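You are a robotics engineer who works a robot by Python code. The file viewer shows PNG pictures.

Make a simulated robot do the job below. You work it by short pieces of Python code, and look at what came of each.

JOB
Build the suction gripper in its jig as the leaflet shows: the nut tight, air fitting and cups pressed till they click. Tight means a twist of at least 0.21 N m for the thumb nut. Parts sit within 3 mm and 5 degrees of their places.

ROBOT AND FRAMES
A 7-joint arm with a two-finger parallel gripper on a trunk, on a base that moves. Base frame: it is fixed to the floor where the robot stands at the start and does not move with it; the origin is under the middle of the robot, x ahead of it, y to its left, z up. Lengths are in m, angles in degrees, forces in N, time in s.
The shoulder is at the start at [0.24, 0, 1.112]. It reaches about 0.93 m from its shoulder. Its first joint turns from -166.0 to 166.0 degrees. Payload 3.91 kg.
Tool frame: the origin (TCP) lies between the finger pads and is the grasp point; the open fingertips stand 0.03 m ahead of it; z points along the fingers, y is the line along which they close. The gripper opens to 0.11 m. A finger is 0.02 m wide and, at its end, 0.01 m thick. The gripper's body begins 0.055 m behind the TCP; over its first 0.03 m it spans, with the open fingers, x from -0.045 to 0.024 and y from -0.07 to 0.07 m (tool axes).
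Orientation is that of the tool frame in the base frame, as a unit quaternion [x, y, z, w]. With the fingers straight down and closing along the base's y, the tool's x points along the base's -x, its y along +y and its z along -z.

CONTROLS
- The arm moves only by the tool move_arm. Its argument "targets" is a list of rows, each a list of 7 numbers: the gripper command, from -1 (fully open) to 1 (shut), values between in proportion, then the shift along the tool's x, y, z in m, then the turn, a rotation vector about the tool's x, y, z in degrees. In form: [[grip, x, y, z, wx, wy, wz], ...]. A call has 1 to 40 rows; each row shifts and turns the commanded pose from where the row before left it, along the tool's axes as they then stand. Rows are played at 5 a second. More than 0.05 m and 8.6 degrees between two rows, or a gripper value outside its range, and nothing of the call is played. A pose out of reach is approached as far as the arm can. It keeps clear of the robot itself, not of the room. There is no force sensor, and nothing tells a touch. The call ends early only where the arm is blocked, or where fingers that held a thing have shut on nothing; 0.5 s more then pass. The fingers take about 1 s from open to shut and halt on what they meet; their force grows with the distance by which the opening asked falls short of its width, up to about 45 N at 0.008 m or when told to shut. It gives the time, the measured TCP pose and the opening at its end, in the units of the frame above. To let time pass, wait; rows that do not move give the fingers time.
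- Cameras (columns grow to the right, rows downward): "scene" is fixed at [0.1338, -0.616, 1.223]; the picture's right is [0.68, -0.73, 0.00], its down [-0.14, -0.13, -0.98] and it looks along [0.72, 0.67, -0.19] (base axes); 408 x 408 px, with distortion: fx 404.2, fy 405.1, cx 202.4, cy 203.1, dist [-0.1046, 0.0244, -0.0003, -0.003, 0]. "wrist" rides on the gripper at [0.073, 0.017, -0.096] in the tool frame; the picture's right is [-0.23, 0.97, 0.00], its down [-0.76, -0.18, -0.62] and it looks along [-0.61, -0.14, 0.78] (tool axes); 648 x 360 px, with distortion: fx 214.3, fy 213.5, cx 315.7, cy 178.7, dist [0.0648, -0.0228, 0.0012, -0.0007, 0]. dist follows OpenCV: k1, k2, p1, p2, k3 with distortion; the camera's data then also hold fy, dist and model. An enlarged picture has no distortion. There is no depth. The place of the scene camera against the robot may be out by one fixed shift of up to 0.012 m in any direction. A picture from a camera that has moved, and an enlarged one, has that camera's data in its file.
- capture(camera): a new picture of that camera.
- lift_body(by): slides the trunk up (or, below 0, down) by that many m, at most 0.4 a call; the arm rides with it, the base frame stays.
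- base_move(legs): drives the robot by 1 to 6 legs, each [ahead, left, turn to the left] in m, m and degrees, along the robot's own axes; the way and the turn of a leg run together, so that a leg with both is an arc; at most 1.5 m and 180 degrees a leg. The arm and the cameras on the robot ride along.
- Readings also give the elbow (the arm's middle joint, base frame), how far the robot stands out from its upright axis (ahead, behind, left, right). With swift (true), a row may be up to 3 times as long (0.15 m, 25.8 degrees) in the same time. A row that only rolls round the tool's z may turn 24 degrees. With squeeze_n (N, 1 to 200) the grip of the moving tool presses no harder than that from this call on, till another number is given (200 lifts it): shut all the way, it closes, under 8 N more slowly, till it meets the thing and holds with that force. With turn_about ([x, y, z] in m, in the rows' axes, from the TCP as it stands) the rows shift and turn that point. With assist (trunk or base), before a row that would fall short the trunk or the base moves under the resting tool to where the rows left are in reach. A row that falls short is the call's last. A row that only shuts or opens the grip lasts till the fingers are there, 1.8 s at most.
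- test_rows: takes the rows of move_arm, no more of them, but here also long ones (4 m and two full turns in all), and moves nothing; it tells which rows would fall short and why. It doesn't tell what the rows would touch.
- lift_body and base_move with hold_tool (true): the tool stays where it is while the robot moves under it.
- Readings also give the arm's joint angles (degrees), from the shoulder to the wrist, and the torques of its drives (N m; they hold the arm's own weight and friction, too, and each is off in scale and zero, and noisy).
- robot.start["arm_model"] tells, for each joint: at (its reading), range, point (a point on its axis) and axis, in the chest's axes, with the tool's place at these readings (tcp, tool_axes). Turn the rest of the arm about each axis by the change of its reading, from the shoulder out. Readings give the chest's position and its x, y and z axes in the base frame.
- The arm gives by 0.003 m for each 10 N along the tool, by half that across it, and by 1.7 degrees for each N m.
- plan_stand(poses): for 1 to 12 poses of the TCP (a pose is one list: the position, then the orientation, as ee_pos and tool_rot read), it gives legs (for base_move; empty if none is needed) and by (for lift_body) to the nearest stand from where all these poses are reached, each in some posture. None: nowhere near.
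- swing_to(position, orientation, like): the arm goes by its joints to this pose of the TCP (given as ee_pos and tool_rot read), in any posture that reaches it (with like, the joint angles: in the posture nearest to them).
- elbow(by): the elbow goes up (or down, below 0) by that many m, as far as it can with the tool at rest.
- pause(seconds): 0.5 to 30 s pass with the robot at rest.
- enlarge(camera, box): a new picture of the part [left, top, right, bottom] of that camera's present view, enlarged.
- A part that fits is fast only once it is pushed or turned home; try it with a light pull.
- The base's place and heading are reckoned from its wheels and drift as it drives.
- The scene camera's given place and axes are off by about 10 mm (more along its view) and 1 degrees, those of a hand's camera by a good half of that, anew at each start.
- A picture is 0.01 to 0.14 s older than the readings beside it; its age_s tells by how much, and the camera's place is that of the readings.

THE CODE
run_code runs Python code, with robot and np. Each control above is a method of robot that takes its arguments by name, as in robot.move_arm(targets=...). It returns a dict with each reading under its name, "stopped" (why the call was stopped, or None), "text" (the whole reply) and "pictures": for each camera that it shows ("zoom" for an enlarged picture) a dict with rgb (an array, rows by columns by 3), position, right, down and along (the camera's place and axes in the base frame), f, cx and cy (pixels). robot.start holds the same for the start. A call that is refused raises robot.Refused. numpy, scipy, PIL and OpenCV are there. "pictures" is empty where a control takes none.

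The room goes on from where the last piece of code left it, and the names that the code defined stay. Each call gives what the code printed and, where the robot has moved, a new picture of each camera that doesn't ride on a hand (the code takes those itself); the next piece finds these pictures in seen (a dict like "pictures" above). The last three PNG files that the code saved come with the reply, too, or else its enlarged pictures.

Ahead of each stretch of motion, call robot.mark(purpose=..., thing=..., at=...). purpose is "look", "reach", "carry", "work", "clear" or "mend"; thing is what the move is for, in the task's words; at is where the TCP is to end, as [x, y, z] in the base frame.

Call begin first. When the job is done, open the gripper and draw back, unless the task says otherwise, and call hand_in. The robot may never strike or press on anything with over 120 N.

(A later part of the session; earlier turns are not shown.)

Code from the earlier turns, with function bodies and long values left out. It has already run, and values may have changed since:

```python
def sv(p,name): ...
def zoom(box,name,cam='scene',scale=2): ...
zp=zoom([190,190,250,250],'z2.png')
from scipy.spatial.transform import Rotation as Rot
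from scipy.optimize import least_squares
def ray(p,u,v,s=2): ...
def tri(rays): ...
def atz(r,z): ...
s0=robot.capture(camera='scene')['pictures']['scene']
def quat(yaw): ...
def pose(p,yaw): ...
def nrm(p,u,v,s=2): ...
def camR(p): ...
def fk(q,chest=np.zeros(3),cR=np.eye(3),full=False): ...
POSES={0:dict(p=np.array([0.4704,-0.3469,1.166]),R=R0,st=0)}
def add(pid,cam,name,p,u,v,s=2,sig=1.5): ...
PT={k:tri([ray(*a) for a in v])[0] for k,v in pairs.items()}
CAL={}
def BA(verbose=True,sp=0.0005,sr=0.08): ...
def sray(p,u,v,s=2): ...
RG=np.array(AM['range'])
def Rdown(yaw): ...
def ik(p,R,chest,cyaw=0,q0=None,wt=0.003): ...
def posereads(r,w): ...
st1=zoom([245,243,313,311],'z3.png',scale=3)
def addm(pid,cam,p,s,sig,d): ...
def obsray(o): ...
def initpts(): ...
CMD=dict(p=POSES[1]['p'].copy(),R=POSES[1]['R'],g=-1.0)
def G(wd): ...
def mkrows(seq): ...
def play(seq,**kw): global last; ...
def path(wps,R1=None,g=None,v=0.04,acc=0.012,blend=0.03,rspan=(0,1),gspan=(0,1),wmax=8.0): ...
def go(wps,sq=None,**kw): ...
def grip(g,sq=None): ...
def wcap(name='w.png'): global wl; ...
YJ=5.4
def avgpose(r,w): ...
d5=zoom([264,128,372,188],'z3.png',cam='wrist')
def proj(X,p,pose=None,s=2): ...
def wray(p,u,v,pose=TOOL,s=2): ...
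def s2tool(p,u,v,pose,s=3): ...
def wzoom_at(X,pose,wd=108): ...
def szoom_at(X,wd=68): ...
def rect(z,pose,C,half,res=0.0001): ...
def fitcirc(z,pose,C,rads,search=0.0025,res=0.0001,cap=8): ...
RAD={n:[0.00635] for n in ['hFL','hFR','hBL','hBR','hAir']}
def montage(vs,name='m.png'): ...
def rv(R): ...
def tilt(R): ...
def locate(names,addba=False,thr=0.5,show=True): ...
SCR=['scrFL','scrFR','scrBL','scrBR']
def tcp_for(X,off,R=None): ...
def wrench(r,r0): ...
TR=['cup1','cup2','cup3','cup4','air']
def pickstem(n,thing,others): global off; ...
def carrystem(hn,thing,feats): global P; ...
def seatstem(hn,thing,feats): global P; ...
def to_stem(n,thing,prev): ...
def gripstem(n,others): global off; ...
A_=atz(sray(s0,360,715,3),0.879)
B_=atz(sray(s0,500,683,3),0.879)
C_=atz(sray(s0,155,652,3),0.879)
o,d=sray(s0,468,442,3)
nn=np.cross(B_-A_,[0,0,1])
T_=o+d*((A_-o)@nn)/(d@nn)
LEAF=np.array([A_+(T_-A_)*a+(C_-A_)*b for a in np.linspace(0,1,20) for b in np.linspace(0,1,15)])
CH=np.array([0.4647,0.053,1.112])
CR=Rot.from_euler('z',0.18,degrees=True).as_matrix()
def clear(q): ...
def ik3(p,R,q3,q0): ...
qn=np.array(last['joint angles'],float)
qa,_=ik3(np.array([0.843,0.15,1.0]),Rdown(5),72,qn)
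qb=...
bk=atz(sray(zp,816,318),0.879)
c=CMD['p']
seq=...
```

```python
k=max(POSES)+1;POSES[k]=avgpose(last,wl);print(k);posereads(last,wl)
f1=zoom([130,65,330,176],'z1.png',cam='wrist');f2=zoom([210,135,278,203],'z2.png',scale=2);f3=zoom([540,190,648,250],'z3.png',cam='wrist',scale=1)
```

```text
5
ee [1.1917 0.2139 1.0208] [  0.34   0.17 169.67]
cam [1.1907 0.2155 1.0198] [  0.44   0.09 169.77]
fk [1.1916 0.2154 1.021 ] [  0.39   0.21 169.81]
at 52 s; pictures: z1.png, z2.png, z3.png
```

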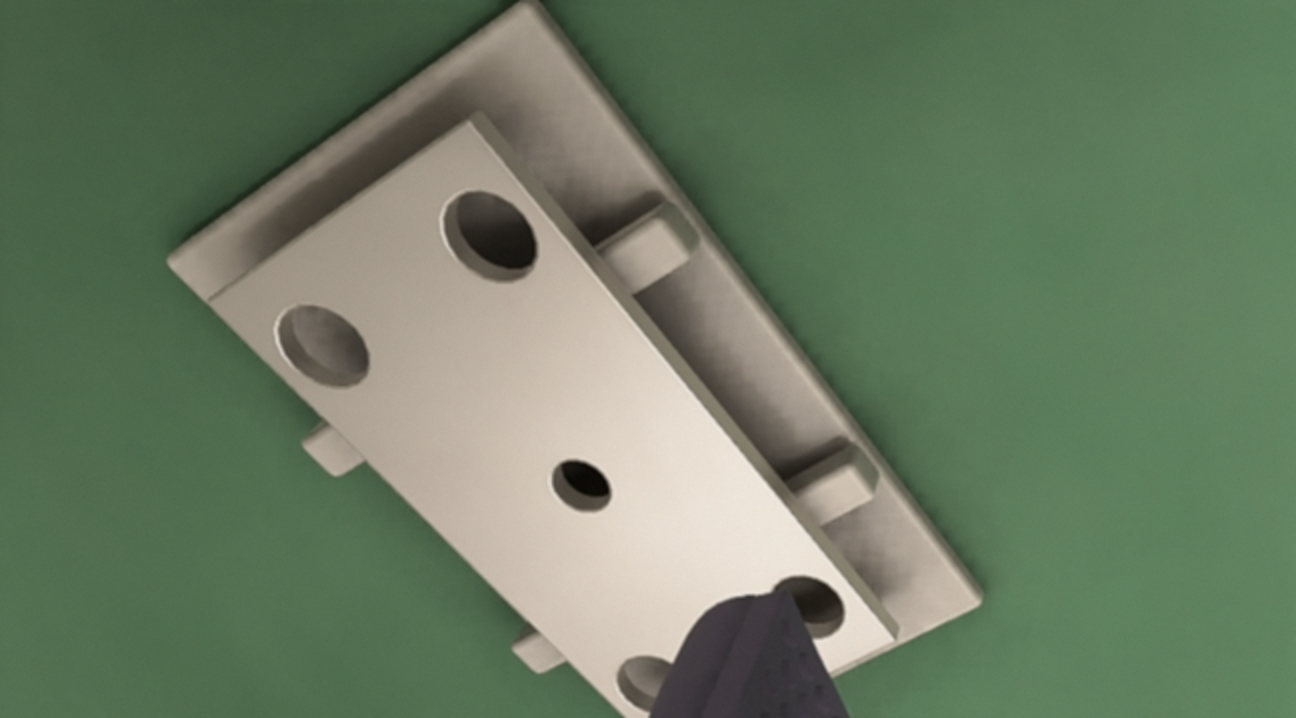

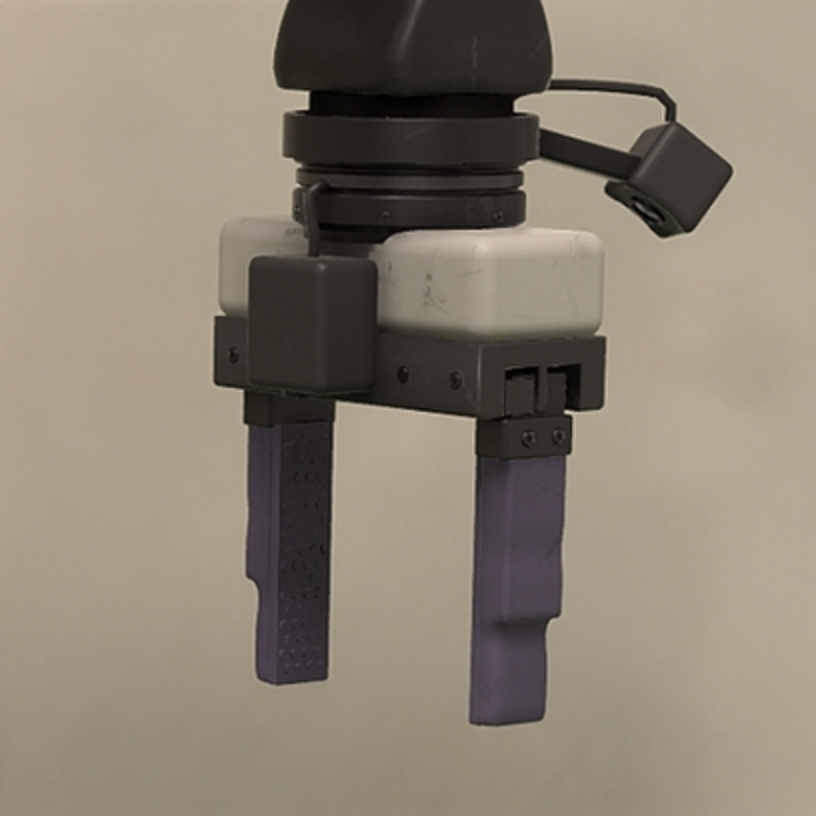

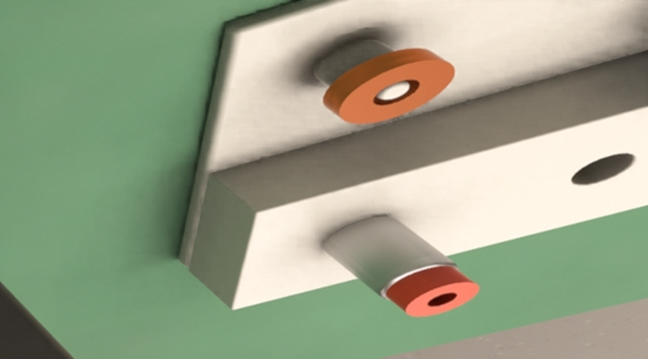

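```python
g5=0.03965
addm(5,'w',f1,2,1.5,dict(pBR=(489.5,236),pBL=(322,346),pC=(581.5,486),pcBR=(471,120),pcBL=(210,301),pcFR=(893,640)))
addm(5,'s',f2,2,2,{('F',-1,-g5):(276,685),('F',1,-g5):(328,679),('F',-1,g5):(469,722)})
addm(5,'w',f3,1,1.5,dict(washer=(396,91),air=(443,299.5),tr3=(257,211),tr2=(233,309)))
old=dict(PT);BA(verbose=False,sp=0.0005)
print(CAL['x15'][:3]*1000,np.degrees(CAL['x15'][3:6]))
for k in POSES: print(k,(CAL['PP'][k][0]-POSES[k]['p'])*1000,(Rot.from_matrix(CAL['PP'][k][1])*POSES[k]['R'].inv()).as_rotvec(degrees=True))
for n in ['pC','pBR','pBL','pFR','pcBR','pcBL','pcFR','hFL','hFR','hBL','hBR','studtop','washer','air','nut','scrFL']: print(n,PT[n],np.round((PT[n]-old[n])*1000,1))
PT['scrBL']=atz(wray(d5,1179,225,CAL['PP'][4]),PT['scrFL'][2])
def ang(v): return np.degrees(np.arctan2(v[1],v[0]))
print(ang(PT['pcBR']-PT['pcFR']),ang(PT['pBR']-PT['pFR']),ang(PT['pBL']-PT['pBR']),ang(PT['hFL']-PT['hFR']),ang(PT['cFL']-PT['cFR']))
P5=CAL['PP'][5]
print('rail top',tri([wray(f1,687,256,P5),sray(zp,570,370)]),'holder',tri([wray(f1,982,603,P5),sray(zp,386,464)]))
print('plate bottom',tri([wray(f1,481,112,P5),sray(zp,598,342)]))
```

```text
[ 1.7956 -0.8898  5.0736] [-0.2014  0.2329  0.0359]
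0 [-3.3212  1.5068 -0.1223] [0.0032 0.0019 0.106 ]
1 [ 0.1389 -0.2576 -0.3766] [-0.0125  0.0445 -0.0793]
2 [0.0418 0.0328 0.2017] [-0.039  -0.0233  0.0214]
3 [ 0.0303  0.2007 -0.07  ] [ 0.0641  0.0126 -0.0075]
4 [-0.2969  0.1354  0.046 ] [-0.0003  0.005   0.0149]
5 [ 0.0745 -0.1276  0.2164] [-0.015   0.0308  0.0036]
pC [1.1978 0.3245 0.898 ] [-1.4 -1.2  0.7]
pBR [1.2375 0.31   0.898 ] [-1.2 -1.   0.7]
pBL [1.2343 0.3461 0.898 ] [-1.1 -0.9  0.6]
pFR [1.1618 0.3033 0.898 ] [-1.1 -1.1  0.6]
pcBR [1.2517 0.3012 0.8981] [-1.8 -1.6  0.7]
pcBL [1.2467 0.3569 0.8979] [-1.3 -1.5  0.6]
pcFR [1.1492 0.2926 0.8979] [-0.9 -0.7  0.6]
hFL [0.8352 0.226  0.909 ] [-0.1  0.  -0. ]
hFR [0.8419 0.1502 0.909 ] [-0.1  0.  -0. ]
hBL [0.8708 0.2292 0.909 ] [-0.1  0.   0. ]
hBR [0.8776 0.1534 0.9091] [-0.1  0.   0. ]
studtop [0.8564 0.1897 0.9331] [-0.2  0.   0. ]
washer [ 0.8982 -0.1009  0.8947] [-0.1 -0.1  0.1]
air [ 0.8383 -0.1083  0.9182] [ 0.1  0.3 -0.2]
nut [ 0.9799 -0.1301  0.897 ] [0.  0.  0.1]
scrFL [0.8062 0.2595 0.8907] [-0.1  0.  -0. ]
4.830965611658196 5.072096730238716 95.03142816793681 95.03743765823162 95.07813938794573
rail top (array([1.2223, 0.2867, 0.893 ]), [0.3, 0.3]) holder (array([1.1419, 0.2797, 0.8829]), [0.3, 0.3])
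plate bottom (array([1.2518, 0.3013, 0.8935]), [0.2, 0.2])
at 52 s; pictures: none, as the robot has not moved
```

```python
last=robot.elbow(by=0.06);print(last['text'])
pc=PT['pC']
seq=path([[pc[0],pc[1],0.985],[pc[0],pc[1],0.942]],R1=Rdown(185.3),rspan=(0,0.7),blend=0.03,acc=0.01)
print(robot.test_rows(targets=mkrows(seq))['text'])
play(seq);print(clear(np.array(last['joint angles'])))
PT['pFL']=PT['pFR']+PT['pBL']-PT['pBR']
for n in ['pFL','pFR','pBL','pBR']: RAD[n]=[0.007]
RAD['pC']=[0.005]
PL=['pFL','pFR','pBL','pBR','pC']
P=locate(PL);wcap();
```

```text
time_s: 53.5
ee_pos: [1.1913, 0.2134, 1.0217]
tool_rot: [0.996, -0.091, -0.001, 0.001]
gripper_width: 0.0793
joint angles: [-38.5, 120.1, 126.5, 60.3, 45.0, 78.7, 3.7]
joint torques: [-1.82, 16.09, -5.34, -6.48, -0.01, 0.07, 0.21]
elbow: [0.8362, 0.2302, 1.2726]
trunk travel left (down, up): [-0.627, 0.056]
robot x, y, heading: [0.3222, 0.053, 0.1]
stands out: [0.964, 0.34, 0.34, 0.34]
chest position: [0.4647, 0.0528, 1.1114]
chest axes: [[1.0, 0.0032, 0.0], [-0.0032, 1.0, 0.0002], [0.0, -0.0002, 1.0]]
every row is in reach
t 55.6 cmd [1.1978 0.3245 0.942 ] err [ 0.4 -0.6  0.6] [ 0.01 -0.11 -0.26] w 0.0793 stop None
  q [-42.7, 105.4, 120.6, 46.0, 57.2, 80.3, -1.0] tq [-1.67, 18.6, -4.96, -4.58, -0.03, -0.03, 0.16] elb [0.84 0.27 1.19] ch [0.4647 0.053  1.1121]
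0.08665561602504808
loc [1.1986 0.3241 0.9428] tilt/yaw [   0.05   -0.09 -175.04] vs read [ 0.2  0.1 -0. ] vs cmd [ 0.8 -0.4  0.8] [('pFL', 0.75, 1.7), ('pFR', 0.8, 0.3), ('pBL', 0.71, 0.6), ('pBR', 0.68, 0.4), ('pC', 0.87, 1.8)]
at 56 s; pictures: scene, m.png, w.png
```

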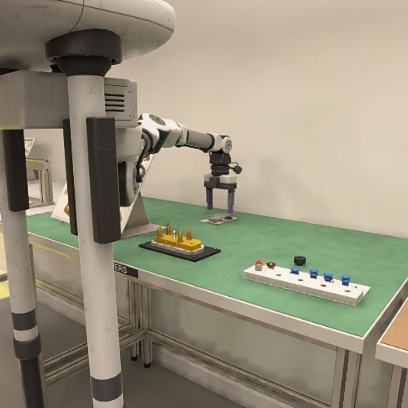

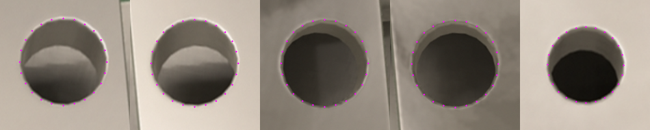

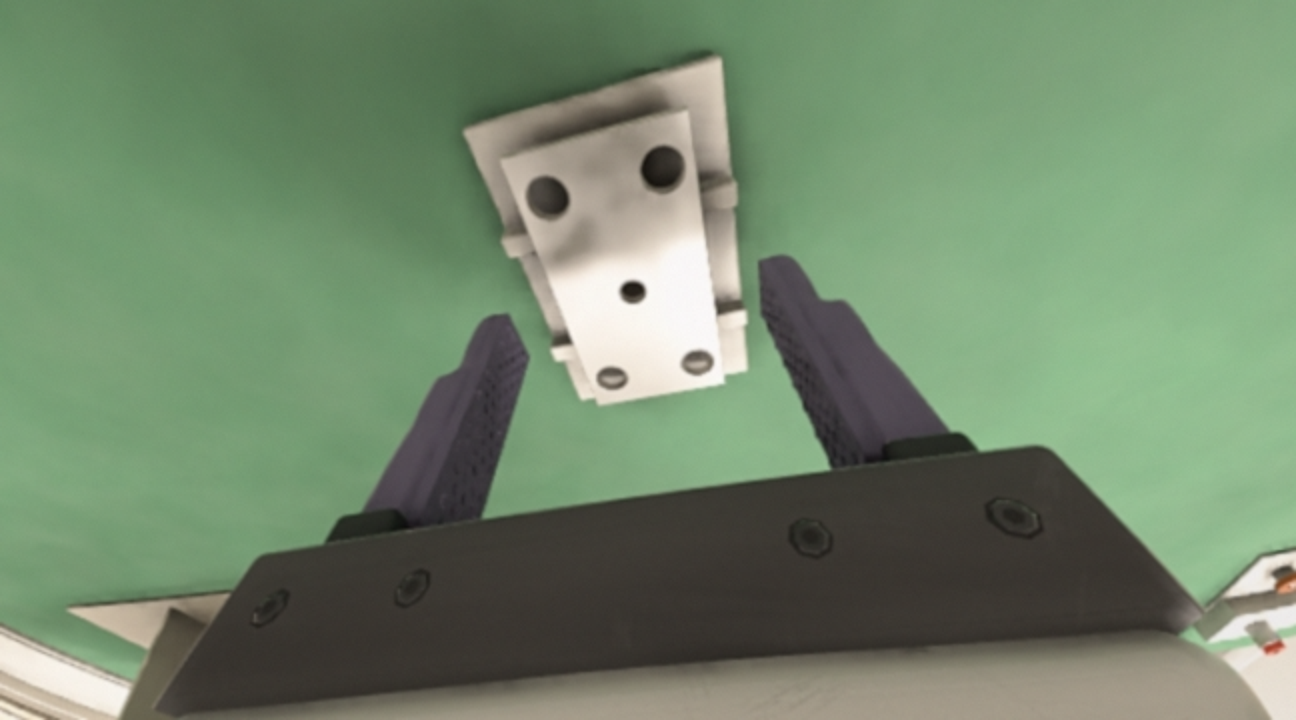

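```python
go([[pc[0]-0.0005,pc[1]+0.0003,0.9192]],acc=0.006)
grip(1,sq=30)
P=locate(PL);assert 0.052<last['gripper_width']<0.057
PLT={n:P[1].T@(PT[n]-P[0]) for n in PL};print(PLT)
S_=PT['studtop']+[0.0006,-0.0003,0];c=CMD['p']
robot.mark(purpose='carry',thing='plate',at=[float(S_[0]),float(S_[1]),0.94])
seq=path([[c[0],c[1],0.985],[1.185,0.21,1.01],[1.06,0.15,1.01],[S_[0],S_[1],1.01],[S_[0],S_[1],0.976]],R1=Rdown(95.3),rspan=(0.15,0.85),blend=0.04,acc=0.01)
print(len(seq),robot.test_rows(targets=mkrows(seq))['text'])
play(seq)
P=locate(SCR+['hAir']);wcap();zoom([140,195,208,263],'z2.png',scale=2);
```

```text
t 56.7 cmd [1.1973 0.3248 0.9192] err [-0.2 -2.6  1.1] [ 0.01 -0.11 -0.37] w 0.0793 stop None
  q [-42.9, 103.8, 121.1, 46.9, 58.0, 78.3, -1.6] tq [-2.03, 18.6, -5.16, -4.83, -0.02, -0.04, 0.16] elb [0.84 0.27 1.18] ch [0.4647 0.053  1.1121]
t 58.1 cmd [1.1973 0.3248 0.9192] err [-0.2 -2.6  1.1] [ 0.01 -0.11 -0.37] w 0.0555 stop None
  q [-42.9, 103.8, 121.1, 46.9, 58.0, 78.3, -1.5] tq [-1.6, 18.15, -5.13, -5.18, -0.13, 0.11, 0.27] elb [0.84 0.27 1.18] ch [0.4647 0.053  1.1121]
loc [1.1978 0.3247 0.9199] tilt/yaw [   0.05   -0.09 -175.04] vs read [-0.2  2.1 -0.2] vs cmd [ 0.5 -0.1  0.7] [('pFL', 0.71, 1.2), ('pFR', 0.78, 0.5), ('pBL', 0.74, 0.4), ('pBR', 0.66, 0.6), ('pC', 0.86, 1.7)]
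{'pFL': array([-0.0377, -0.0181,  0.0219]), 'pFR': array([-0.0377,  0.0182,  0.0219]), 'pBL': array([ 0.0382, -0.0182,  0.0219]), 'pBR': array([0.0383, 0.018 , 0.0219]), 'pC': array([-0.    ,  0.0002,  0.0219])}
20 every row is in reach
t 62.5 cmd [0.857  0.1894 0.976 ] err [0.5 1.3 0.3] [-0.17  0.15 -0.36] w 0.0555 stop None
  q [-95.0, 102.0, 81.6, 136.6, 75.5, 87.0, 43.0] tq [-1.21, 8.51, -7.39, -2.17, -0.16, 0.06, 0.15] elb [0.57 0.41 1.19] ch [0.4647 0.053  1.1116]
loc [0.8568 0.1908 0.9757] tilt/yaw [-0.19 -0.1  95.01] vs read [-1.2  0.4 -0. ] vs cmd [-0.2  1.4 -0.3] [('hAir', 0.81, 0.4)]
at 63 s; pictures: scene, m.png, w.png, z2.png
```

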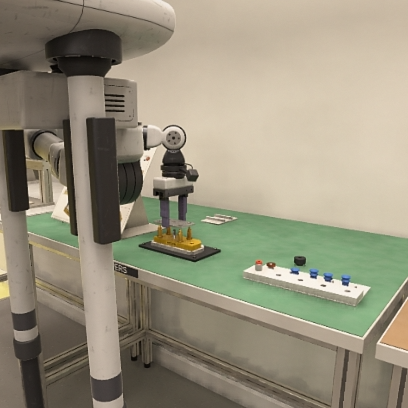

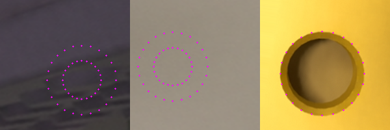

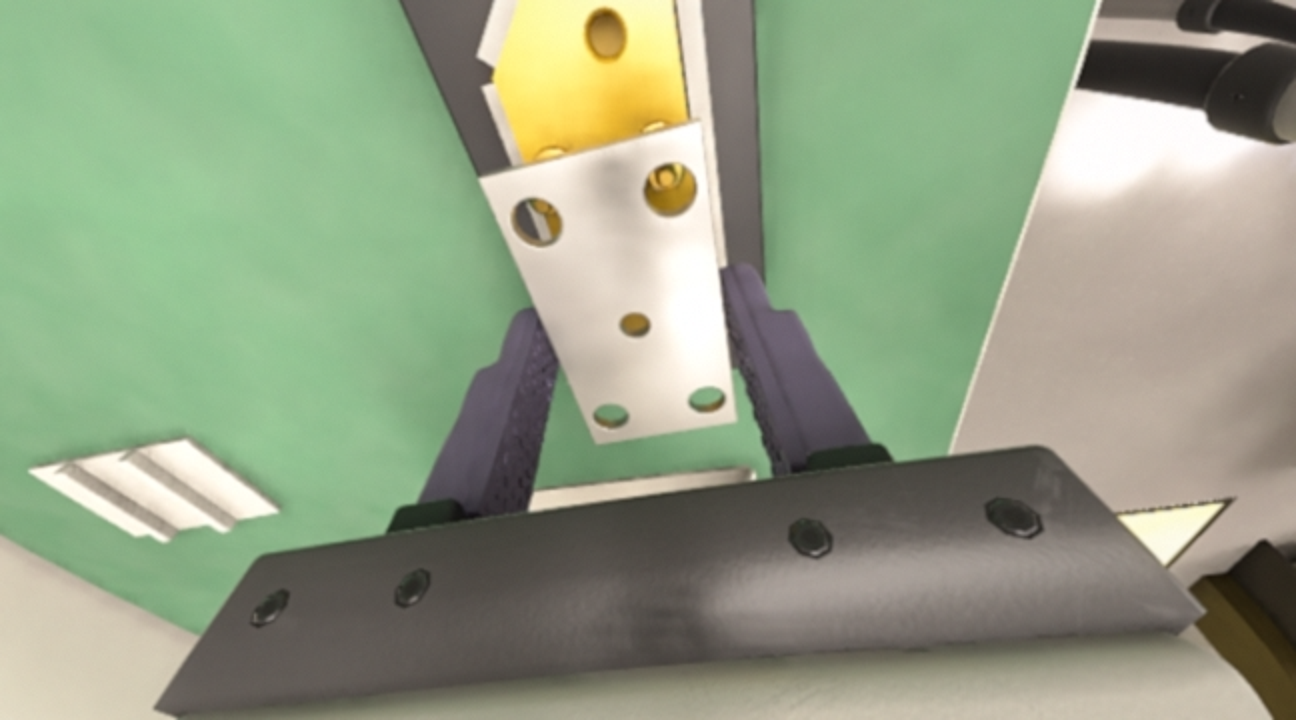

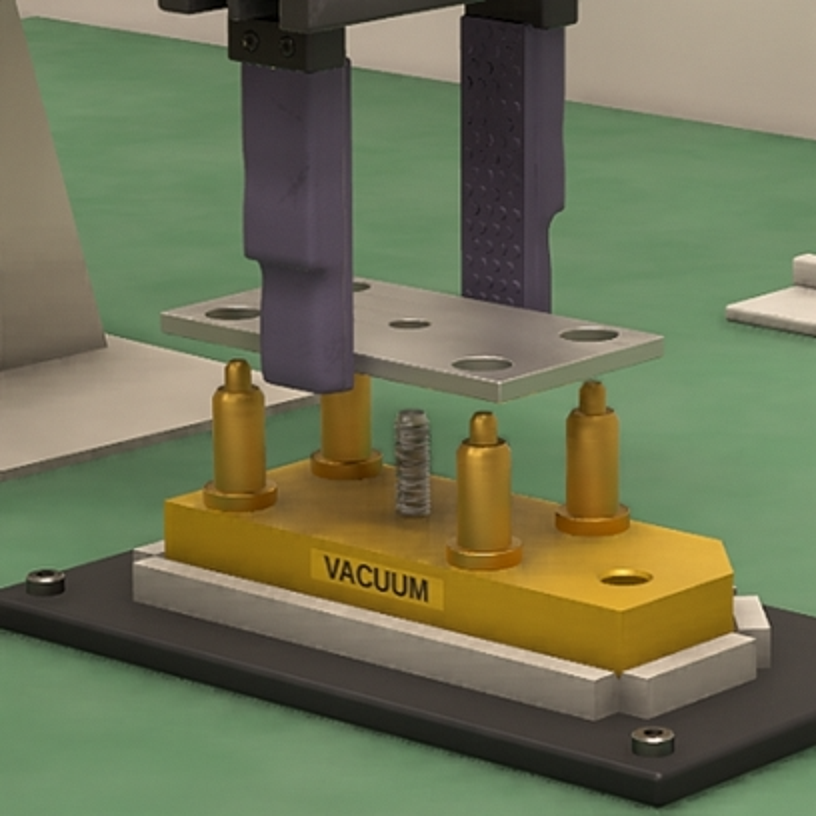

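```python
go([CMD['p']+[0,-0.0012,-0.0100]],acc=0.004)
P=locate(['hAir'])
for n in ['FL','FR','BL','BR']: PT['t'+n]=PT['h'+n]+[0.0005,-0.0003,0.034];RAD['t'+n]=[0.002]
vs=[]
for pn in ['pFL','pFR','pBL','pBR']:
    H=P[0]+P[1]@PLT[pn];tn=min(['tFL','tFR','tBL','tBR'],key=lambda a:np.linalg.norm(PT[a]-H))
    z=wzoom_at(H,P);C1,s1,v1=fitcirc(z,P,H,[0.007]);C2,s2,v2=fitcirc(z,P,PT[tn],[0.002]);vs+=[v1,v2]
    print(pn,tn,'hole-pred',(C1-H)*1000,'tip-hole',(C2-C1)*1000,round(s1,2),round(s2,2))
montage(vs);zoom([140,195,208,263],'z2.png',scale=2);
```

```text
t 63.4 cmd [0.857  0.1882 0.966 ] err [2.  0.8 0.4] [-0.17  0.15 -0.19] w 0.0555 stop None
  q [-94.6, 101.5, 83.2, 137.0, 77.0, 86.3, 42.5] tq [-1.13, 8.12, -7.15, -2.68, -0.07, 0.08, 0.25] elb [0.57 0.41 1.19] ch [0.4648 0.0531 1.1116]
loc [0.8573 0.1893 0.9658] tilt/yaw [-0.22 -0.08 95.07] vs read [-1.3 -0.3 -0. ] vs cmd [ 0.3  1.1 -0.2] [('hAir', 0.8, 0.4)]
pFL tBL hole-pred [-0.1  0.3  0. ] tip-hole [-0.8036 -0.4349 -0.7774] 0.65 0.74
pFR tFL hole-pred [0. 0. 0.] tip-hole [-0.2871  0.0838 -0.9412] 0.74 0.82
pBL tBR hole-pred [-0.2 -0.2  0. ] tip-hole [-0.5038  0.3556 -0.7698] 0.76 0.78
pBR tFR hole-pred [-0.1 -0.3  0. ] tip-hole [-0.2684  1.1603 -0.9547] 0.79 0.86
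at 63 s; pictures: scene, m.png, z2.png
```

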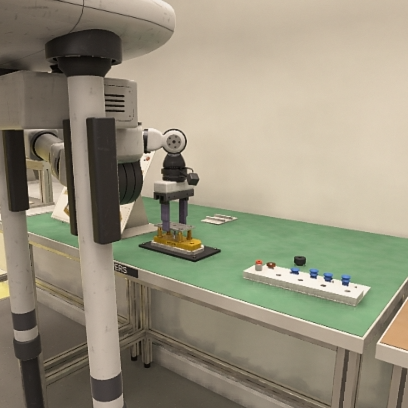

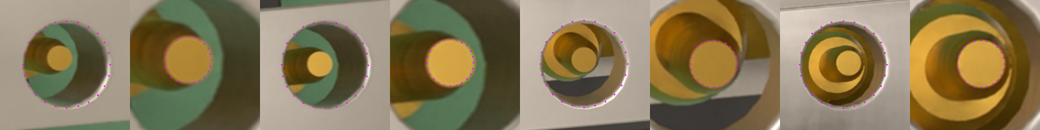

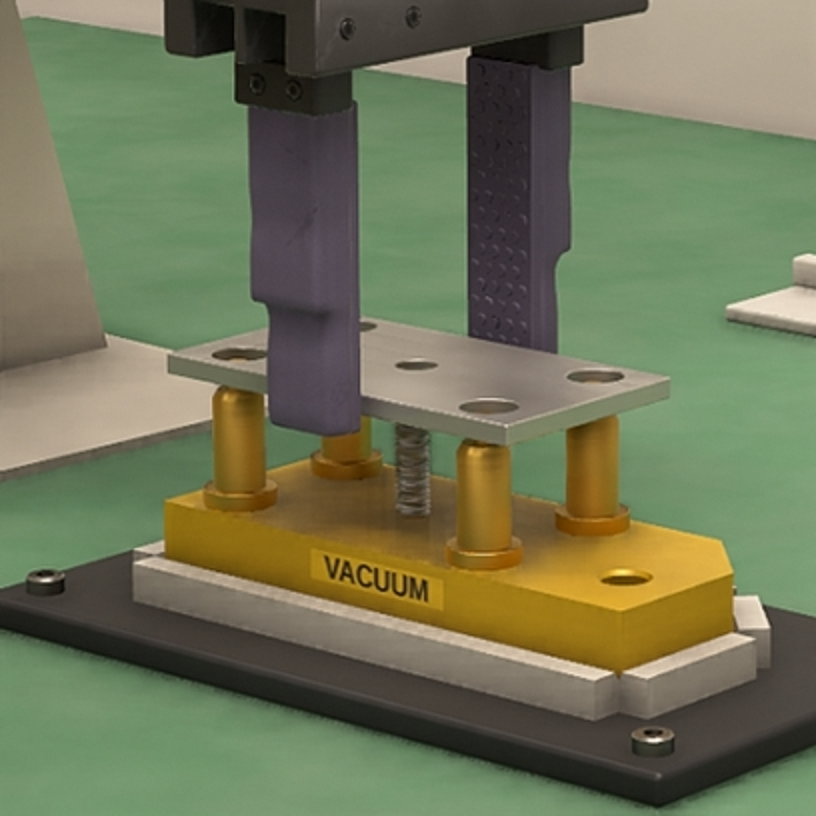

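```python
c=CMD['p']+[-0.0007,0.0005,0]
play([(c-[0,0,d],CMD['R'],1) for d in (0.001,0.003,0.006,0.010,0.015,0.020,0.024,0.026,0.0266)])
P=locate(['hAir','tFL','tFR','tBL','tBR']);zoom([140,195,208,263],'z2.png',scale=2);
```

```text
t 65.4 cmd [0.8563 0.1887 0.9394] err [0.8 0.8 1.8] [-0.01  0.16 -0.19] w 0.0555 stop None
  q [-94.2, 100.0, 87.4, 137.8, 81.2, 84.4, 41.8] tq [-0.85, 8.65, -7.45, -1.54, -0.09, 0.01, 0.2] elb [0.57 0.41 1.18] ch [0.4647 0.0531 1.1116]
loc [0.8569 0.1894 0.9401] tilt/yaw [-0.22 -0.07 94.99] vs read [-0.1  0.4 -0. ] vs cmd [0.6 0.6 0.7] [('hAir', 0.77, 4.2), ('tFL', 0.69, 1.6), ('tFR', 0.68, 1.5), ('tBL', 0.62, 0.6), ('tBR', 0.53, 0.8)]
at 65 s; pictures: scene, m.png, z2.png
```

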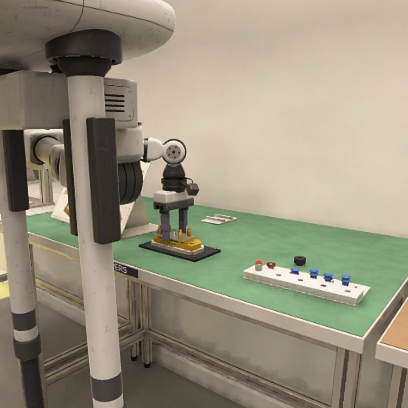

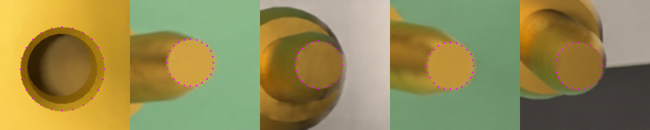

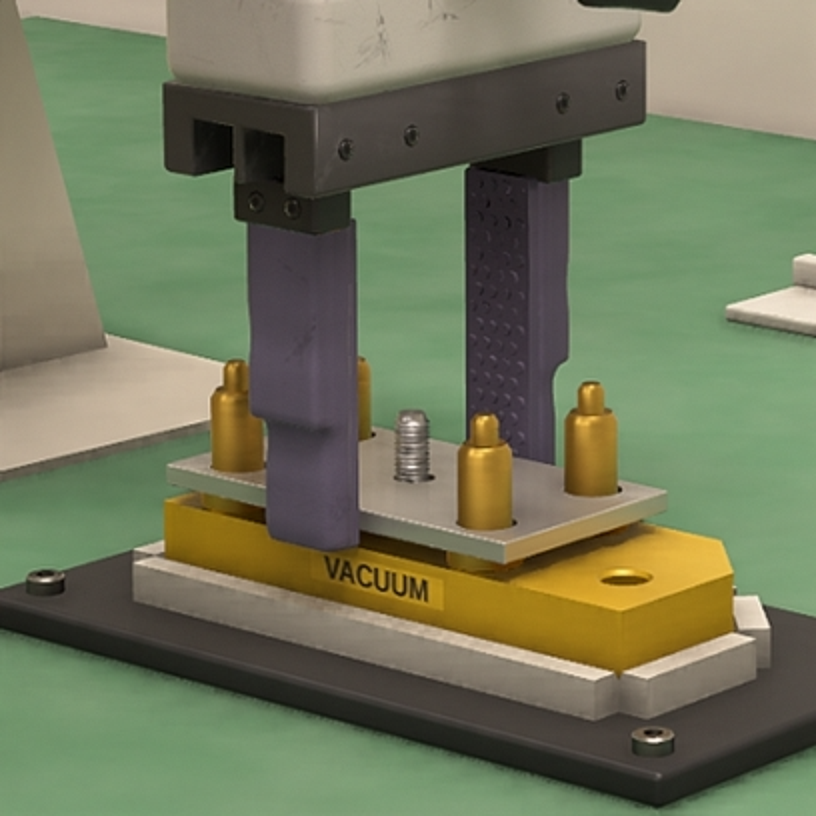

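```python
c=CMD['p'];s=PT['washer']
robot.mark(purpose='clear',thing='plate',at=[float(c[0]),float(c[1]),0.998])
grip(G(0.07))
robot.mark(purpose='reach',thing='washer',at=[float(s[0]),float(s[1]),0.92])
go([[c[0],c[1],0.998],[s[0],s[1],0.99],[s[0],s[1],0.936]],R1=Rdown(YJ),g=G(0.036),rspan=(0.15,0.9),gspan=(0.25,0.6),blend=0.025,acc=0.01,v=0.045,wmax=8.4)
RAD['washer']=[0.011]
P=locate(TR+['washer']);
z=wzoom_at(s,P);sv(z,'z1.png')
for rs in [np.arange(.0104,.0118,.0002),np.arange(.0038,.0052,.0002)]:
    o=[(r_,)+fitcirc(z,P,s,[r_],0.0015)[:2] for r_ in rs];b=max(o,key=lambda a:a[2]);print(round(b[0],4),(b[1]-s)*1000,np.round([a[2] for a in o],2))
def s_plane(p,u,v,X,s=2):
    o,d=sray(p,u,v,s);n=np.array(X)-o;n[2]=0;return o+d*((np.array(X)-o)@n)/(d@n)
print('washer top/bottom',s_plane(st1,461,372,s,3),s_plane(st1,460,401,s,3))
zoom([143,208,211,276],'z2.png',scale=2);
```

```text
t 66.2 cmd [0.8563 0.1887 0.9394] err [0.8 0.7 1.8] [-0.01  0.16 -0.36] w 0.0698 stop None
  q [-94.2, 100.0, 87.4, 137.8, 81.2, 84.4, 41.8] tq [-1.3, 7.84, -6.94, -2.15, -0.12, 0.06, 0.25] elb [0.57 0.41 1.18] ch [0.4647 0.053  1.1116]
t 70.3 cmd [ 0.8982 -0.1009  0.936 ] err [-2.3 -0.4  2. ] [-0.34 -0.02 -0.13] w 0.0357 stop None
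  q [-40.7, 98.5, 88.7, 130.3, 82.7, 85.2, 85.5] tq [-2.0, 8.66, -7.87, -1.25, -0.04, 0.0, 0.21] elb [0.86 0.26 1.17] ch [0.4647 0.053  1.1116]
loc [ 0.8968 -0.1006  0.9362] tilt/yaw [ 0.05 -0.21  5.19] vs read [ 0.1 -0.2 -0.8] vs cmd [-1.4  0.3  0.2] [('cup1', 0.75, 1.8), ('cup2', 0.77, 2.0), ('cup3', 0.73, 2.0), ('cup4', 0.77, 0.9), ('air', 0.56, 1.2), ('washer', 0.61, 2.0)]
0.011 [-0.1 -0.2  0. ] [0.29 0.34 0.42 0.64 0.54 0.4  0.37 0.42]
0.0044 [ 0.  -0.2  0. ] [0.5  0.46 0.46 0.65 0.53 0.32 0.26]
washer top/bottom [ 0.8982 -0.1009  0.8949] [ 0.8982 -0.1009  0.8909]
at 70 s; pictures: scene, m.png, z1.png, z2.png
```

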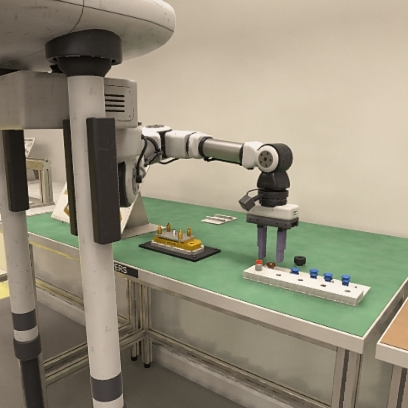

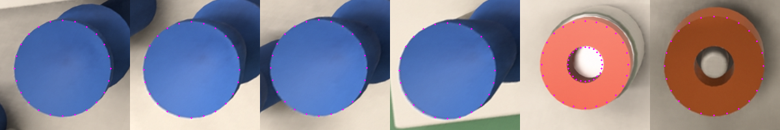

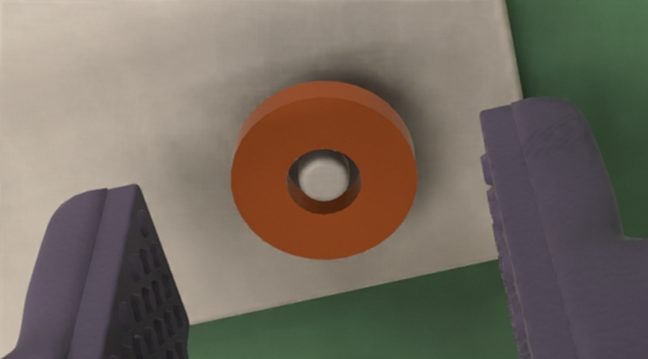

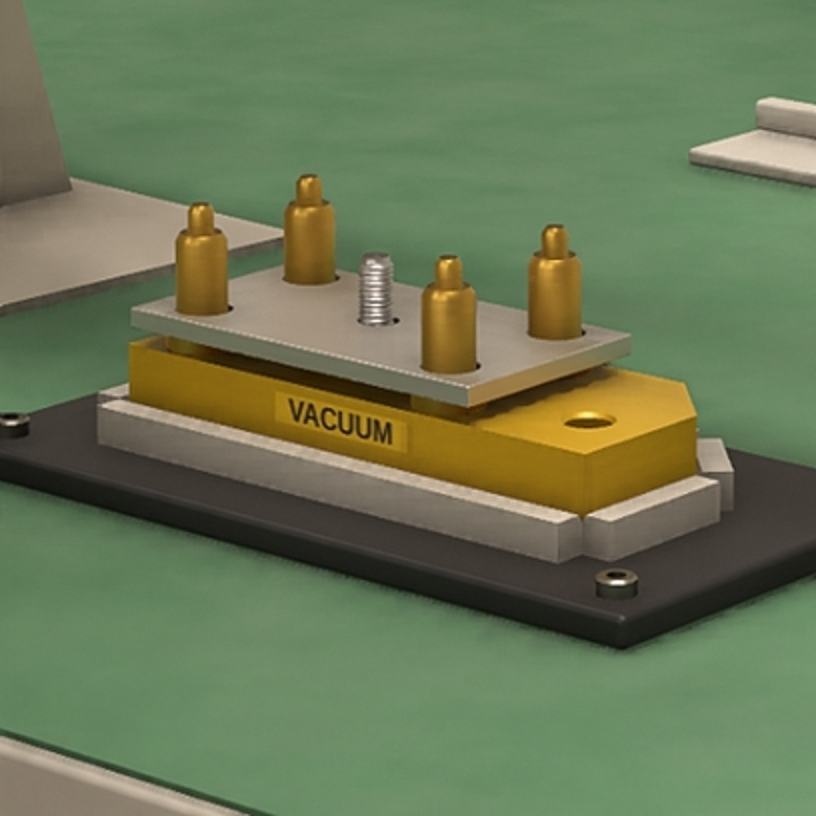

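```python
s=np.array([0.8981,-0.1011,0.8949])
go([CMD['p']+[0.0010,-0.0003,-0.0167]],acc=0.006)
grip(1,sq=20)
P=locate(TR);assert 0.019<last['gripper_width']<0.023
z=wzoom_at(s,P);C,sc,vis=fitcirc(z,P,s,[0.011,0.0044]);wt=P[1].T@(C-P[0]);print('washer top in tool',wt,sc)
off=wt+[0,0,0.004]
PT['studtop']=PT['studtop']+[0.0005,-0.0003,0];PT['hAir']=PT['hAir']+[0.0005,-0.0003,0]
t=tcp_for(PT['studtop']+[0,0,0.004],off);c=CMD['p']
robot.mark(purpose='carry',thing='washer',at=[float(t[0]),float(t[1]),0.949])
go([[c[0],c[1],0.995],[t[0],t[1],0.997],t],v=0.045,acc=0.01,blend=0.025)
TP=['tFL','tFR','tBL','tBR']
P=locate(SCR+['hAir']);print('bottom-stud',(P[0]+P[1]@off-PT['studtop'])*1000)
H=P[0]+P[1]@wt;z=wzoom_at(H,P);sv(z,'z1.png');print((fitcirc(z,P,H,[0.011,0.0044])[0]-H)*1000)
zoom([140,195,208,263],'z2.png',scale=2);
```

```text
t 71.3 cmd [ 0.8992 -0.1012  0.9193] err [-0.2  0.7  0.7] [-0.34 -0.02 -0.01] w 0.0357 stop None
  q [-40.4, 97.5, 91.1, 130.2, 85.1, 84.0, 85.4] tq [-1.8, 8.74, -7.66, -1.23, -0.05, 0.02, 0.16] elb [0.86 0.26 1.16] ch [0.4647 0.053  1.1116]
t 72.7 cmd [ 0.8992 -0.1012  0.9193] err [-0.2  0.8  0.6] [-0.34 -0.02 -0.01] w 0.0213 stop None
  q [-40.4, 97.5, 91.1, 130.2, 85.1, 84.0, 85.4] tq [-1.28, 8.88, -7.68, -1.06, -0.12, 0.07, 0.2] elb [0.86 0.26 1.16] ch [0.4647 0.053  1.1116]
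loc [ 0.8986 -0.1009  0.9193] tilt/yaw [ 0.1  -0.32  5.22] vs read [-0.2 -0.2 -0.1] vs cmd [-0.6  0.3  0. ] [('cup1', 0.77, 1.4), ('cup2', 0.77, 1.6), ('cup3', 0.77, 2.9), ('cup4', 0.71, 1.0), ('air', 0.67, 0.9)]
washer top in tool [ 0.0008 -0.      0.0244] 0.653792444700243
t 75.6 cmd [0.8577 0.1895 0.9655] err [-1.2  1.7  0.6] [ 0.11  0.12 -0.24] w 0.0213 stop None
  q [-93.7, 93.5, 80.3, 137.0, 80.4, 94.2, 131.0] tq [-0.73, 8.05, -6.9, -2.07, -0.05, -0.01, 0.18] elb [0.58 0.41 1.14] ch [0.4641 0.0535 1.1128]
loc [0.8577 0.1905 0.9658] tilt/yaw [-0.15  0.06  5.21] vs read [-0.1 -0.6  0.1] vs cmd [0.  1.  0.2] [('scrFL', 0.78, 0.3), ('scrFR', 0.84, 0.7), ('scrBL', 0.7, 1.3), ('scrBR', 0.67, 1.3), ('hAir', 0.7, 0.4)]
bottom-stud [-0.0702  1.0206  4.2191]
[0.1 0.  0. ]
at 76 s; pictures: scene, m.png, z1.png, z2.png
```

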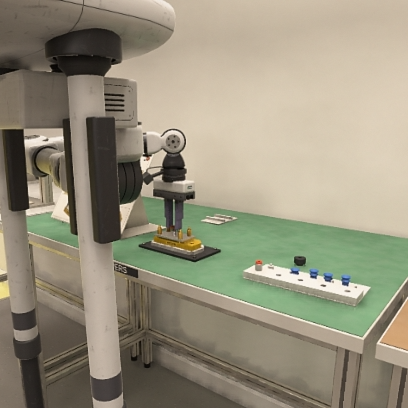

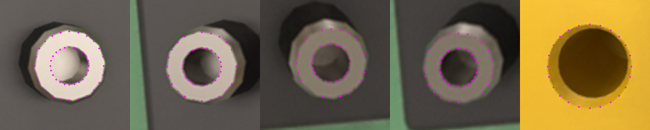

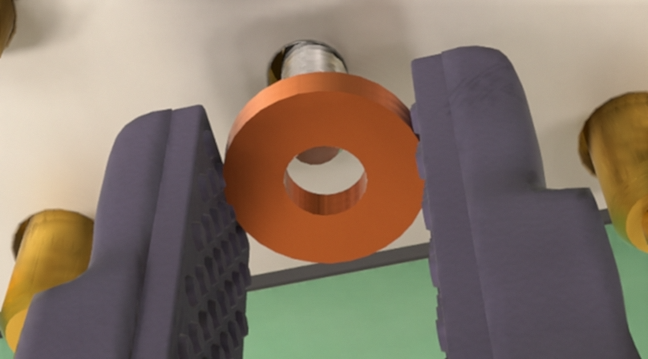

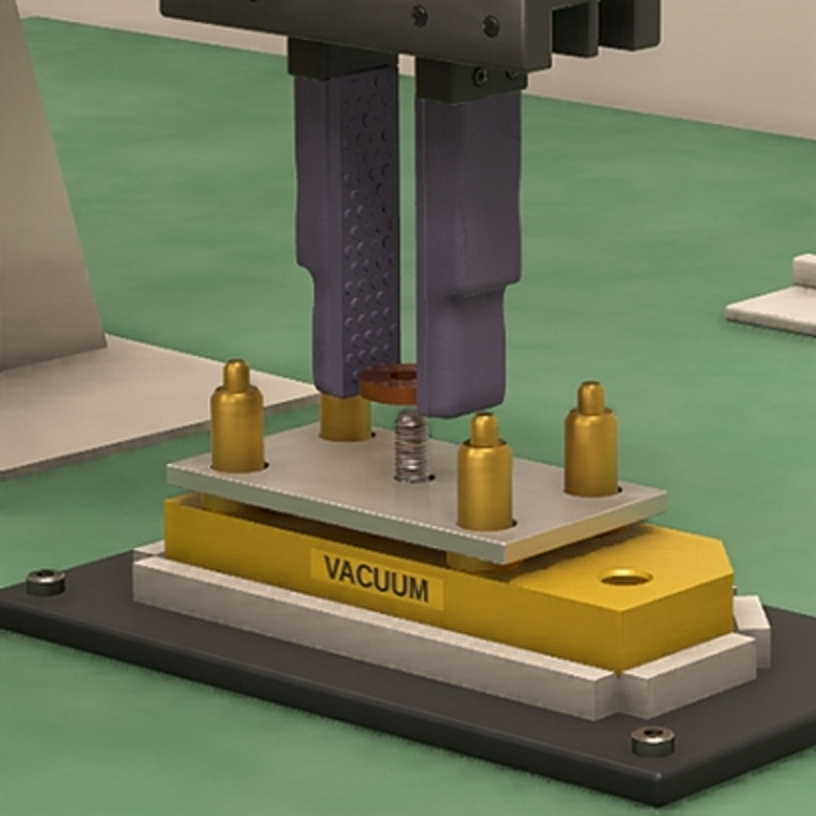

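```python
c=CMD['p']+[-0.0002,-0.0008,0]
play([(c-[0,0,d],CMD['R'],1) for d in (0.0015,0.0035,0.0047)])
P=locate(SCR+['hAir']);e=P[0]+P[1]@off-PT['studtop'];print('bottom-stud',e*1000)
H=P[0]+P[1]@wt;z=wzoom_at(H,P);sv(z,'z1.png');print((fitcirc(z,P,H,[0.011,0.0044])[0]-H)*1000,(fitcirc(z,P,PT['studtop'],[0.00305],0.0015)[0]-PT['studtop'])*1000)
```

```text
t 76.4 cmd [0.8575 0.1887 0.9608] err [0.5 0.5 1.9] [ 0.11  0.12 -0.24] w 0.0213 stop None
  q [-93.5, 93.2, 81.0, 137.2, 81.1, 93.8, 130.7] tq [-1.6, 8.25, -7.21, -1.23, -0.02, 0.08, 0.18] elb [0.58 0.41 1.14] ch [0.4642 0.0534 1.1128]
loc [0.8579 0.1889 0.9608] tilt/yaw [-0.11  0.02  5.19] vs read [-0.3 -0.2 -1.1] vs cmd [0.4 0.2 0. ] [('scrFL', 0.78, 0.1), ('scrFR', 0.85, 0.5), ('scrBL', 0.7, 1.0), ('scrBR', 0.66, 1.0), ('hAir', 0.69, 0.6)]
bottom-stud [ 0.155  -0.6178 -0.6975]
[0. 0. 0.] [ 0.8 -1.5  0. ]
at 76 s; pictures: scene, m.png, z1.png
```

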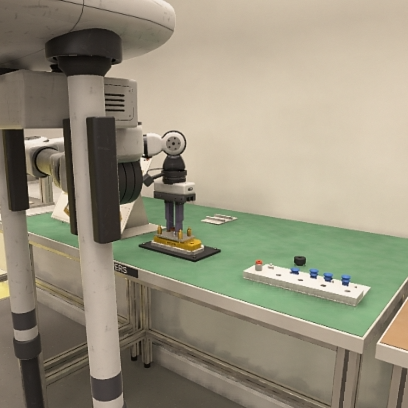

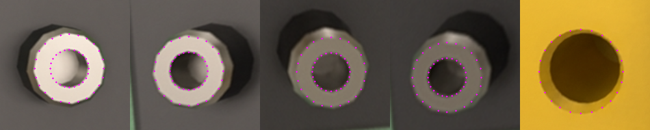

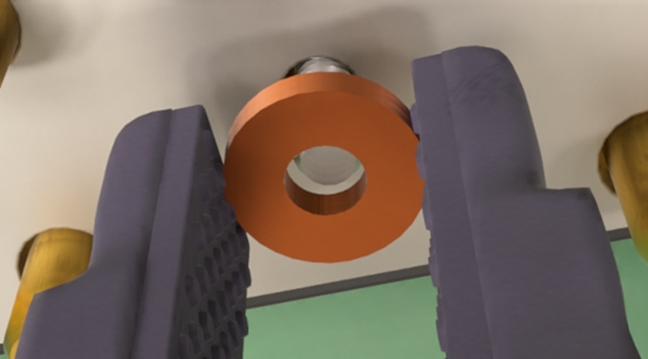

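```python
c=CMD['p']+[-0.0001,0.0006,0]
play([(c-[0,0,d],CMD['R'],1) for d in (0.0005,0.0025,0.006,0.010,0.012)])
P=locate(SCR+['hAir']);e=P[0]+P[1]@off-PT['studtop'];print('bottom-stud',e*1000)
H=P[0]+P[1]@wt;z=wzoom_at(H,P);sv(z,'z1.png');C,sc,_=fitcirc(z,P,PT['studtop'],[0.00305],0.0015);print((C-PT['studtop'])*1000,sc)
N=PT['nut']
print('nut',[s_plane(st1,u,v,N,3) for u,v in [(978,266),(975,355),(974,392),(868,340),(1083,350),(908,390),(1041,395)]])
```

```text
t 77.8 cmd [0.8574 0.1893 0.9488] err [-0.5 -0.1  1.4] [ 0.11  0.12 -0.24] w 0.0213 stop None
  q [-93.6, 92.5, 82.9, 137.5, 83.0, 93.0, 130.6] tq [-1.61, 7.99, -7.1, -1.04, -0.06, 0.04, 0.18] elb [0.58 0.41 1.13] ch [0.4641 0.0534 1.1128]
loc [0.8579 0.1888 0.9494] tilt/yaw [-0.1   0.05  5.21] vs read [-0.2 -0.6 -1. ] vs cmd [ 0.5 -0.5  0.5] [('scrFL', 0.78, 0.4), ('scrFR', 0.83, 0.4), ('scrBL', 0.67, 0.7), ('scrBR', 0.67, 1.3), ('hAir', 0.69, 1.0)]
bottom-stud [  0.1958  -0.7082 -12.1549]
[ 0.  -0.2  0. ] 0.7330244224809257
nut [array([ 0.9801, -0.1304,  0.8971]), array([ 0.9802, -0.1306,  0.8842]), array([ 0.9803, -0.1308,  0.8789]), array([ 0.9731, -0.118 ,  0.8851]), array([ 0.9873, -0.1432,  0.8863]), array([ 0.9759, -0.123 ,  0.8783]), array([ 0.9847, -0.1386,  0.8793])]
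at 78 s; pictures: scene, m.png, z1.png
```

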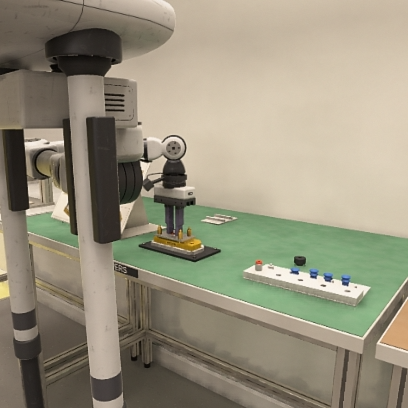

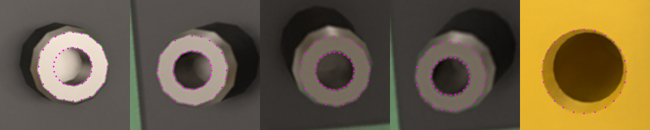

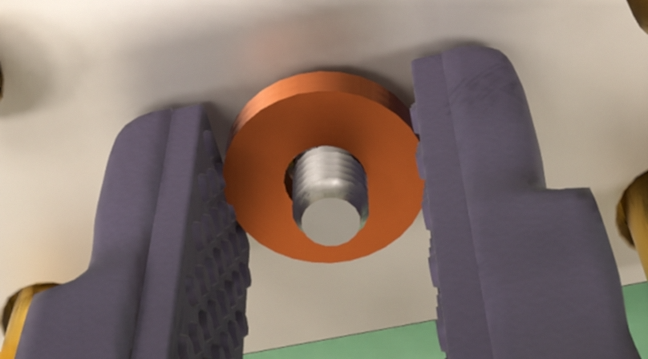

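```python
PT['studtop']=C.copy()
c=CMD['p'];N=np.array([0.9801,-0.1304,0.8971]);PT['nut']=N
robot.mark(purpose='clear',thing='washer',at=[float(c[0]),float(c[1]),0.998])
grip(G(0.030))
robot.mark(purpose='reach',thing='thumb nut',at=[float(N[0]),float(N[1]),0.914])
seq=path([[c[0],c[1],0.998],[N[0],N[1],0.985],[N[0],N[1],0.934]],R1=Rdown(150),g=G(0.044),rspan=(0.1,0.95),gspan=(0.25,0.6),blend=0.025,acc=0.012,v=0.045,wmax=8.4)
print(len(seq),robot.test_rows(targets=mkrows(seq))['text']);play(seq)
RAD['nut']=[0.0042]
P=locate(TR+['nut']);
z=wzoom_at(N,P);sv(z,'z1.png')
for rs in [np.arange(.0130,.0146,.0002),np.arange(.0036,.0050,.0002)]:
    o=[(r_,)+fitcirc(z,P,N,[r_],0.002)[:2] for r_ in rs];b=max(o,key=lambda a:a[2]);print(round(b[0],4),(b[1]-N)*1000,np.round([a[2] for a in o],2))
sj2=zoom([143,208,211,276],'z2.png',scale=3);
```

```text
t 78.6 cmd [0.8574 0.1893 0.9488] err [-0.5 -0.1  1.4] [ 0.11  0.12 -0.24] w 0.0303 stop None
  q [-93.6, 92.5, 82.9, 137.6, 83.0, 93.0, 130.6] tq [-1.23, 8.45, -6.93, -1.61, -0.1, 0.09, 0.19] elb [0.58 0.41 1.13] ch [0.4641 0.0534 1.1128]
24 every row is in reach
t 83.7 cmd [ 0.9801 -0.1304  0.934 ] err [-0.3 -0.9  1.9] [ 0.03  0.11 -0.38] w 0.0449 stop None
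  q [-32.3, 104.7, 95.3, 113.2, 78.2, 79.7, -48.5] tq [-0.65, 10.29, -7.96, -2.13, -0.03, -0.03, 0.15] elb [0.88 0.21 1.2 ] ch [0.4639 0.0516 1.1114]
loc [ 0.9796 -0.131   0.936 ] tilt/yaw [ -0.19   0.09 149.49] vs read [ 0.1  0.4 -0.1] vs cmd [-0.5 -0.6  2. ] [('cup1', 0.81, 1.8), ('cup2', 0.77, 2.2), ('cup3', 0.78, 1.9), ('cup4', 0.81, 1.6), ('nut', 0.67, 3.2)]
0.014 [-0.4 -0.1  0. ] [0.26 0.28 0.31 0.35 0.43 0.61 0.56 0.5  0.41]
0.0044 [-0.5 -0.1  0. ] [0.35 0.4  0.45 0.68 0.73 0.39 0.3  0.26]
at 84 s; pictures: scene, m.png, z1.png, z2.png
```

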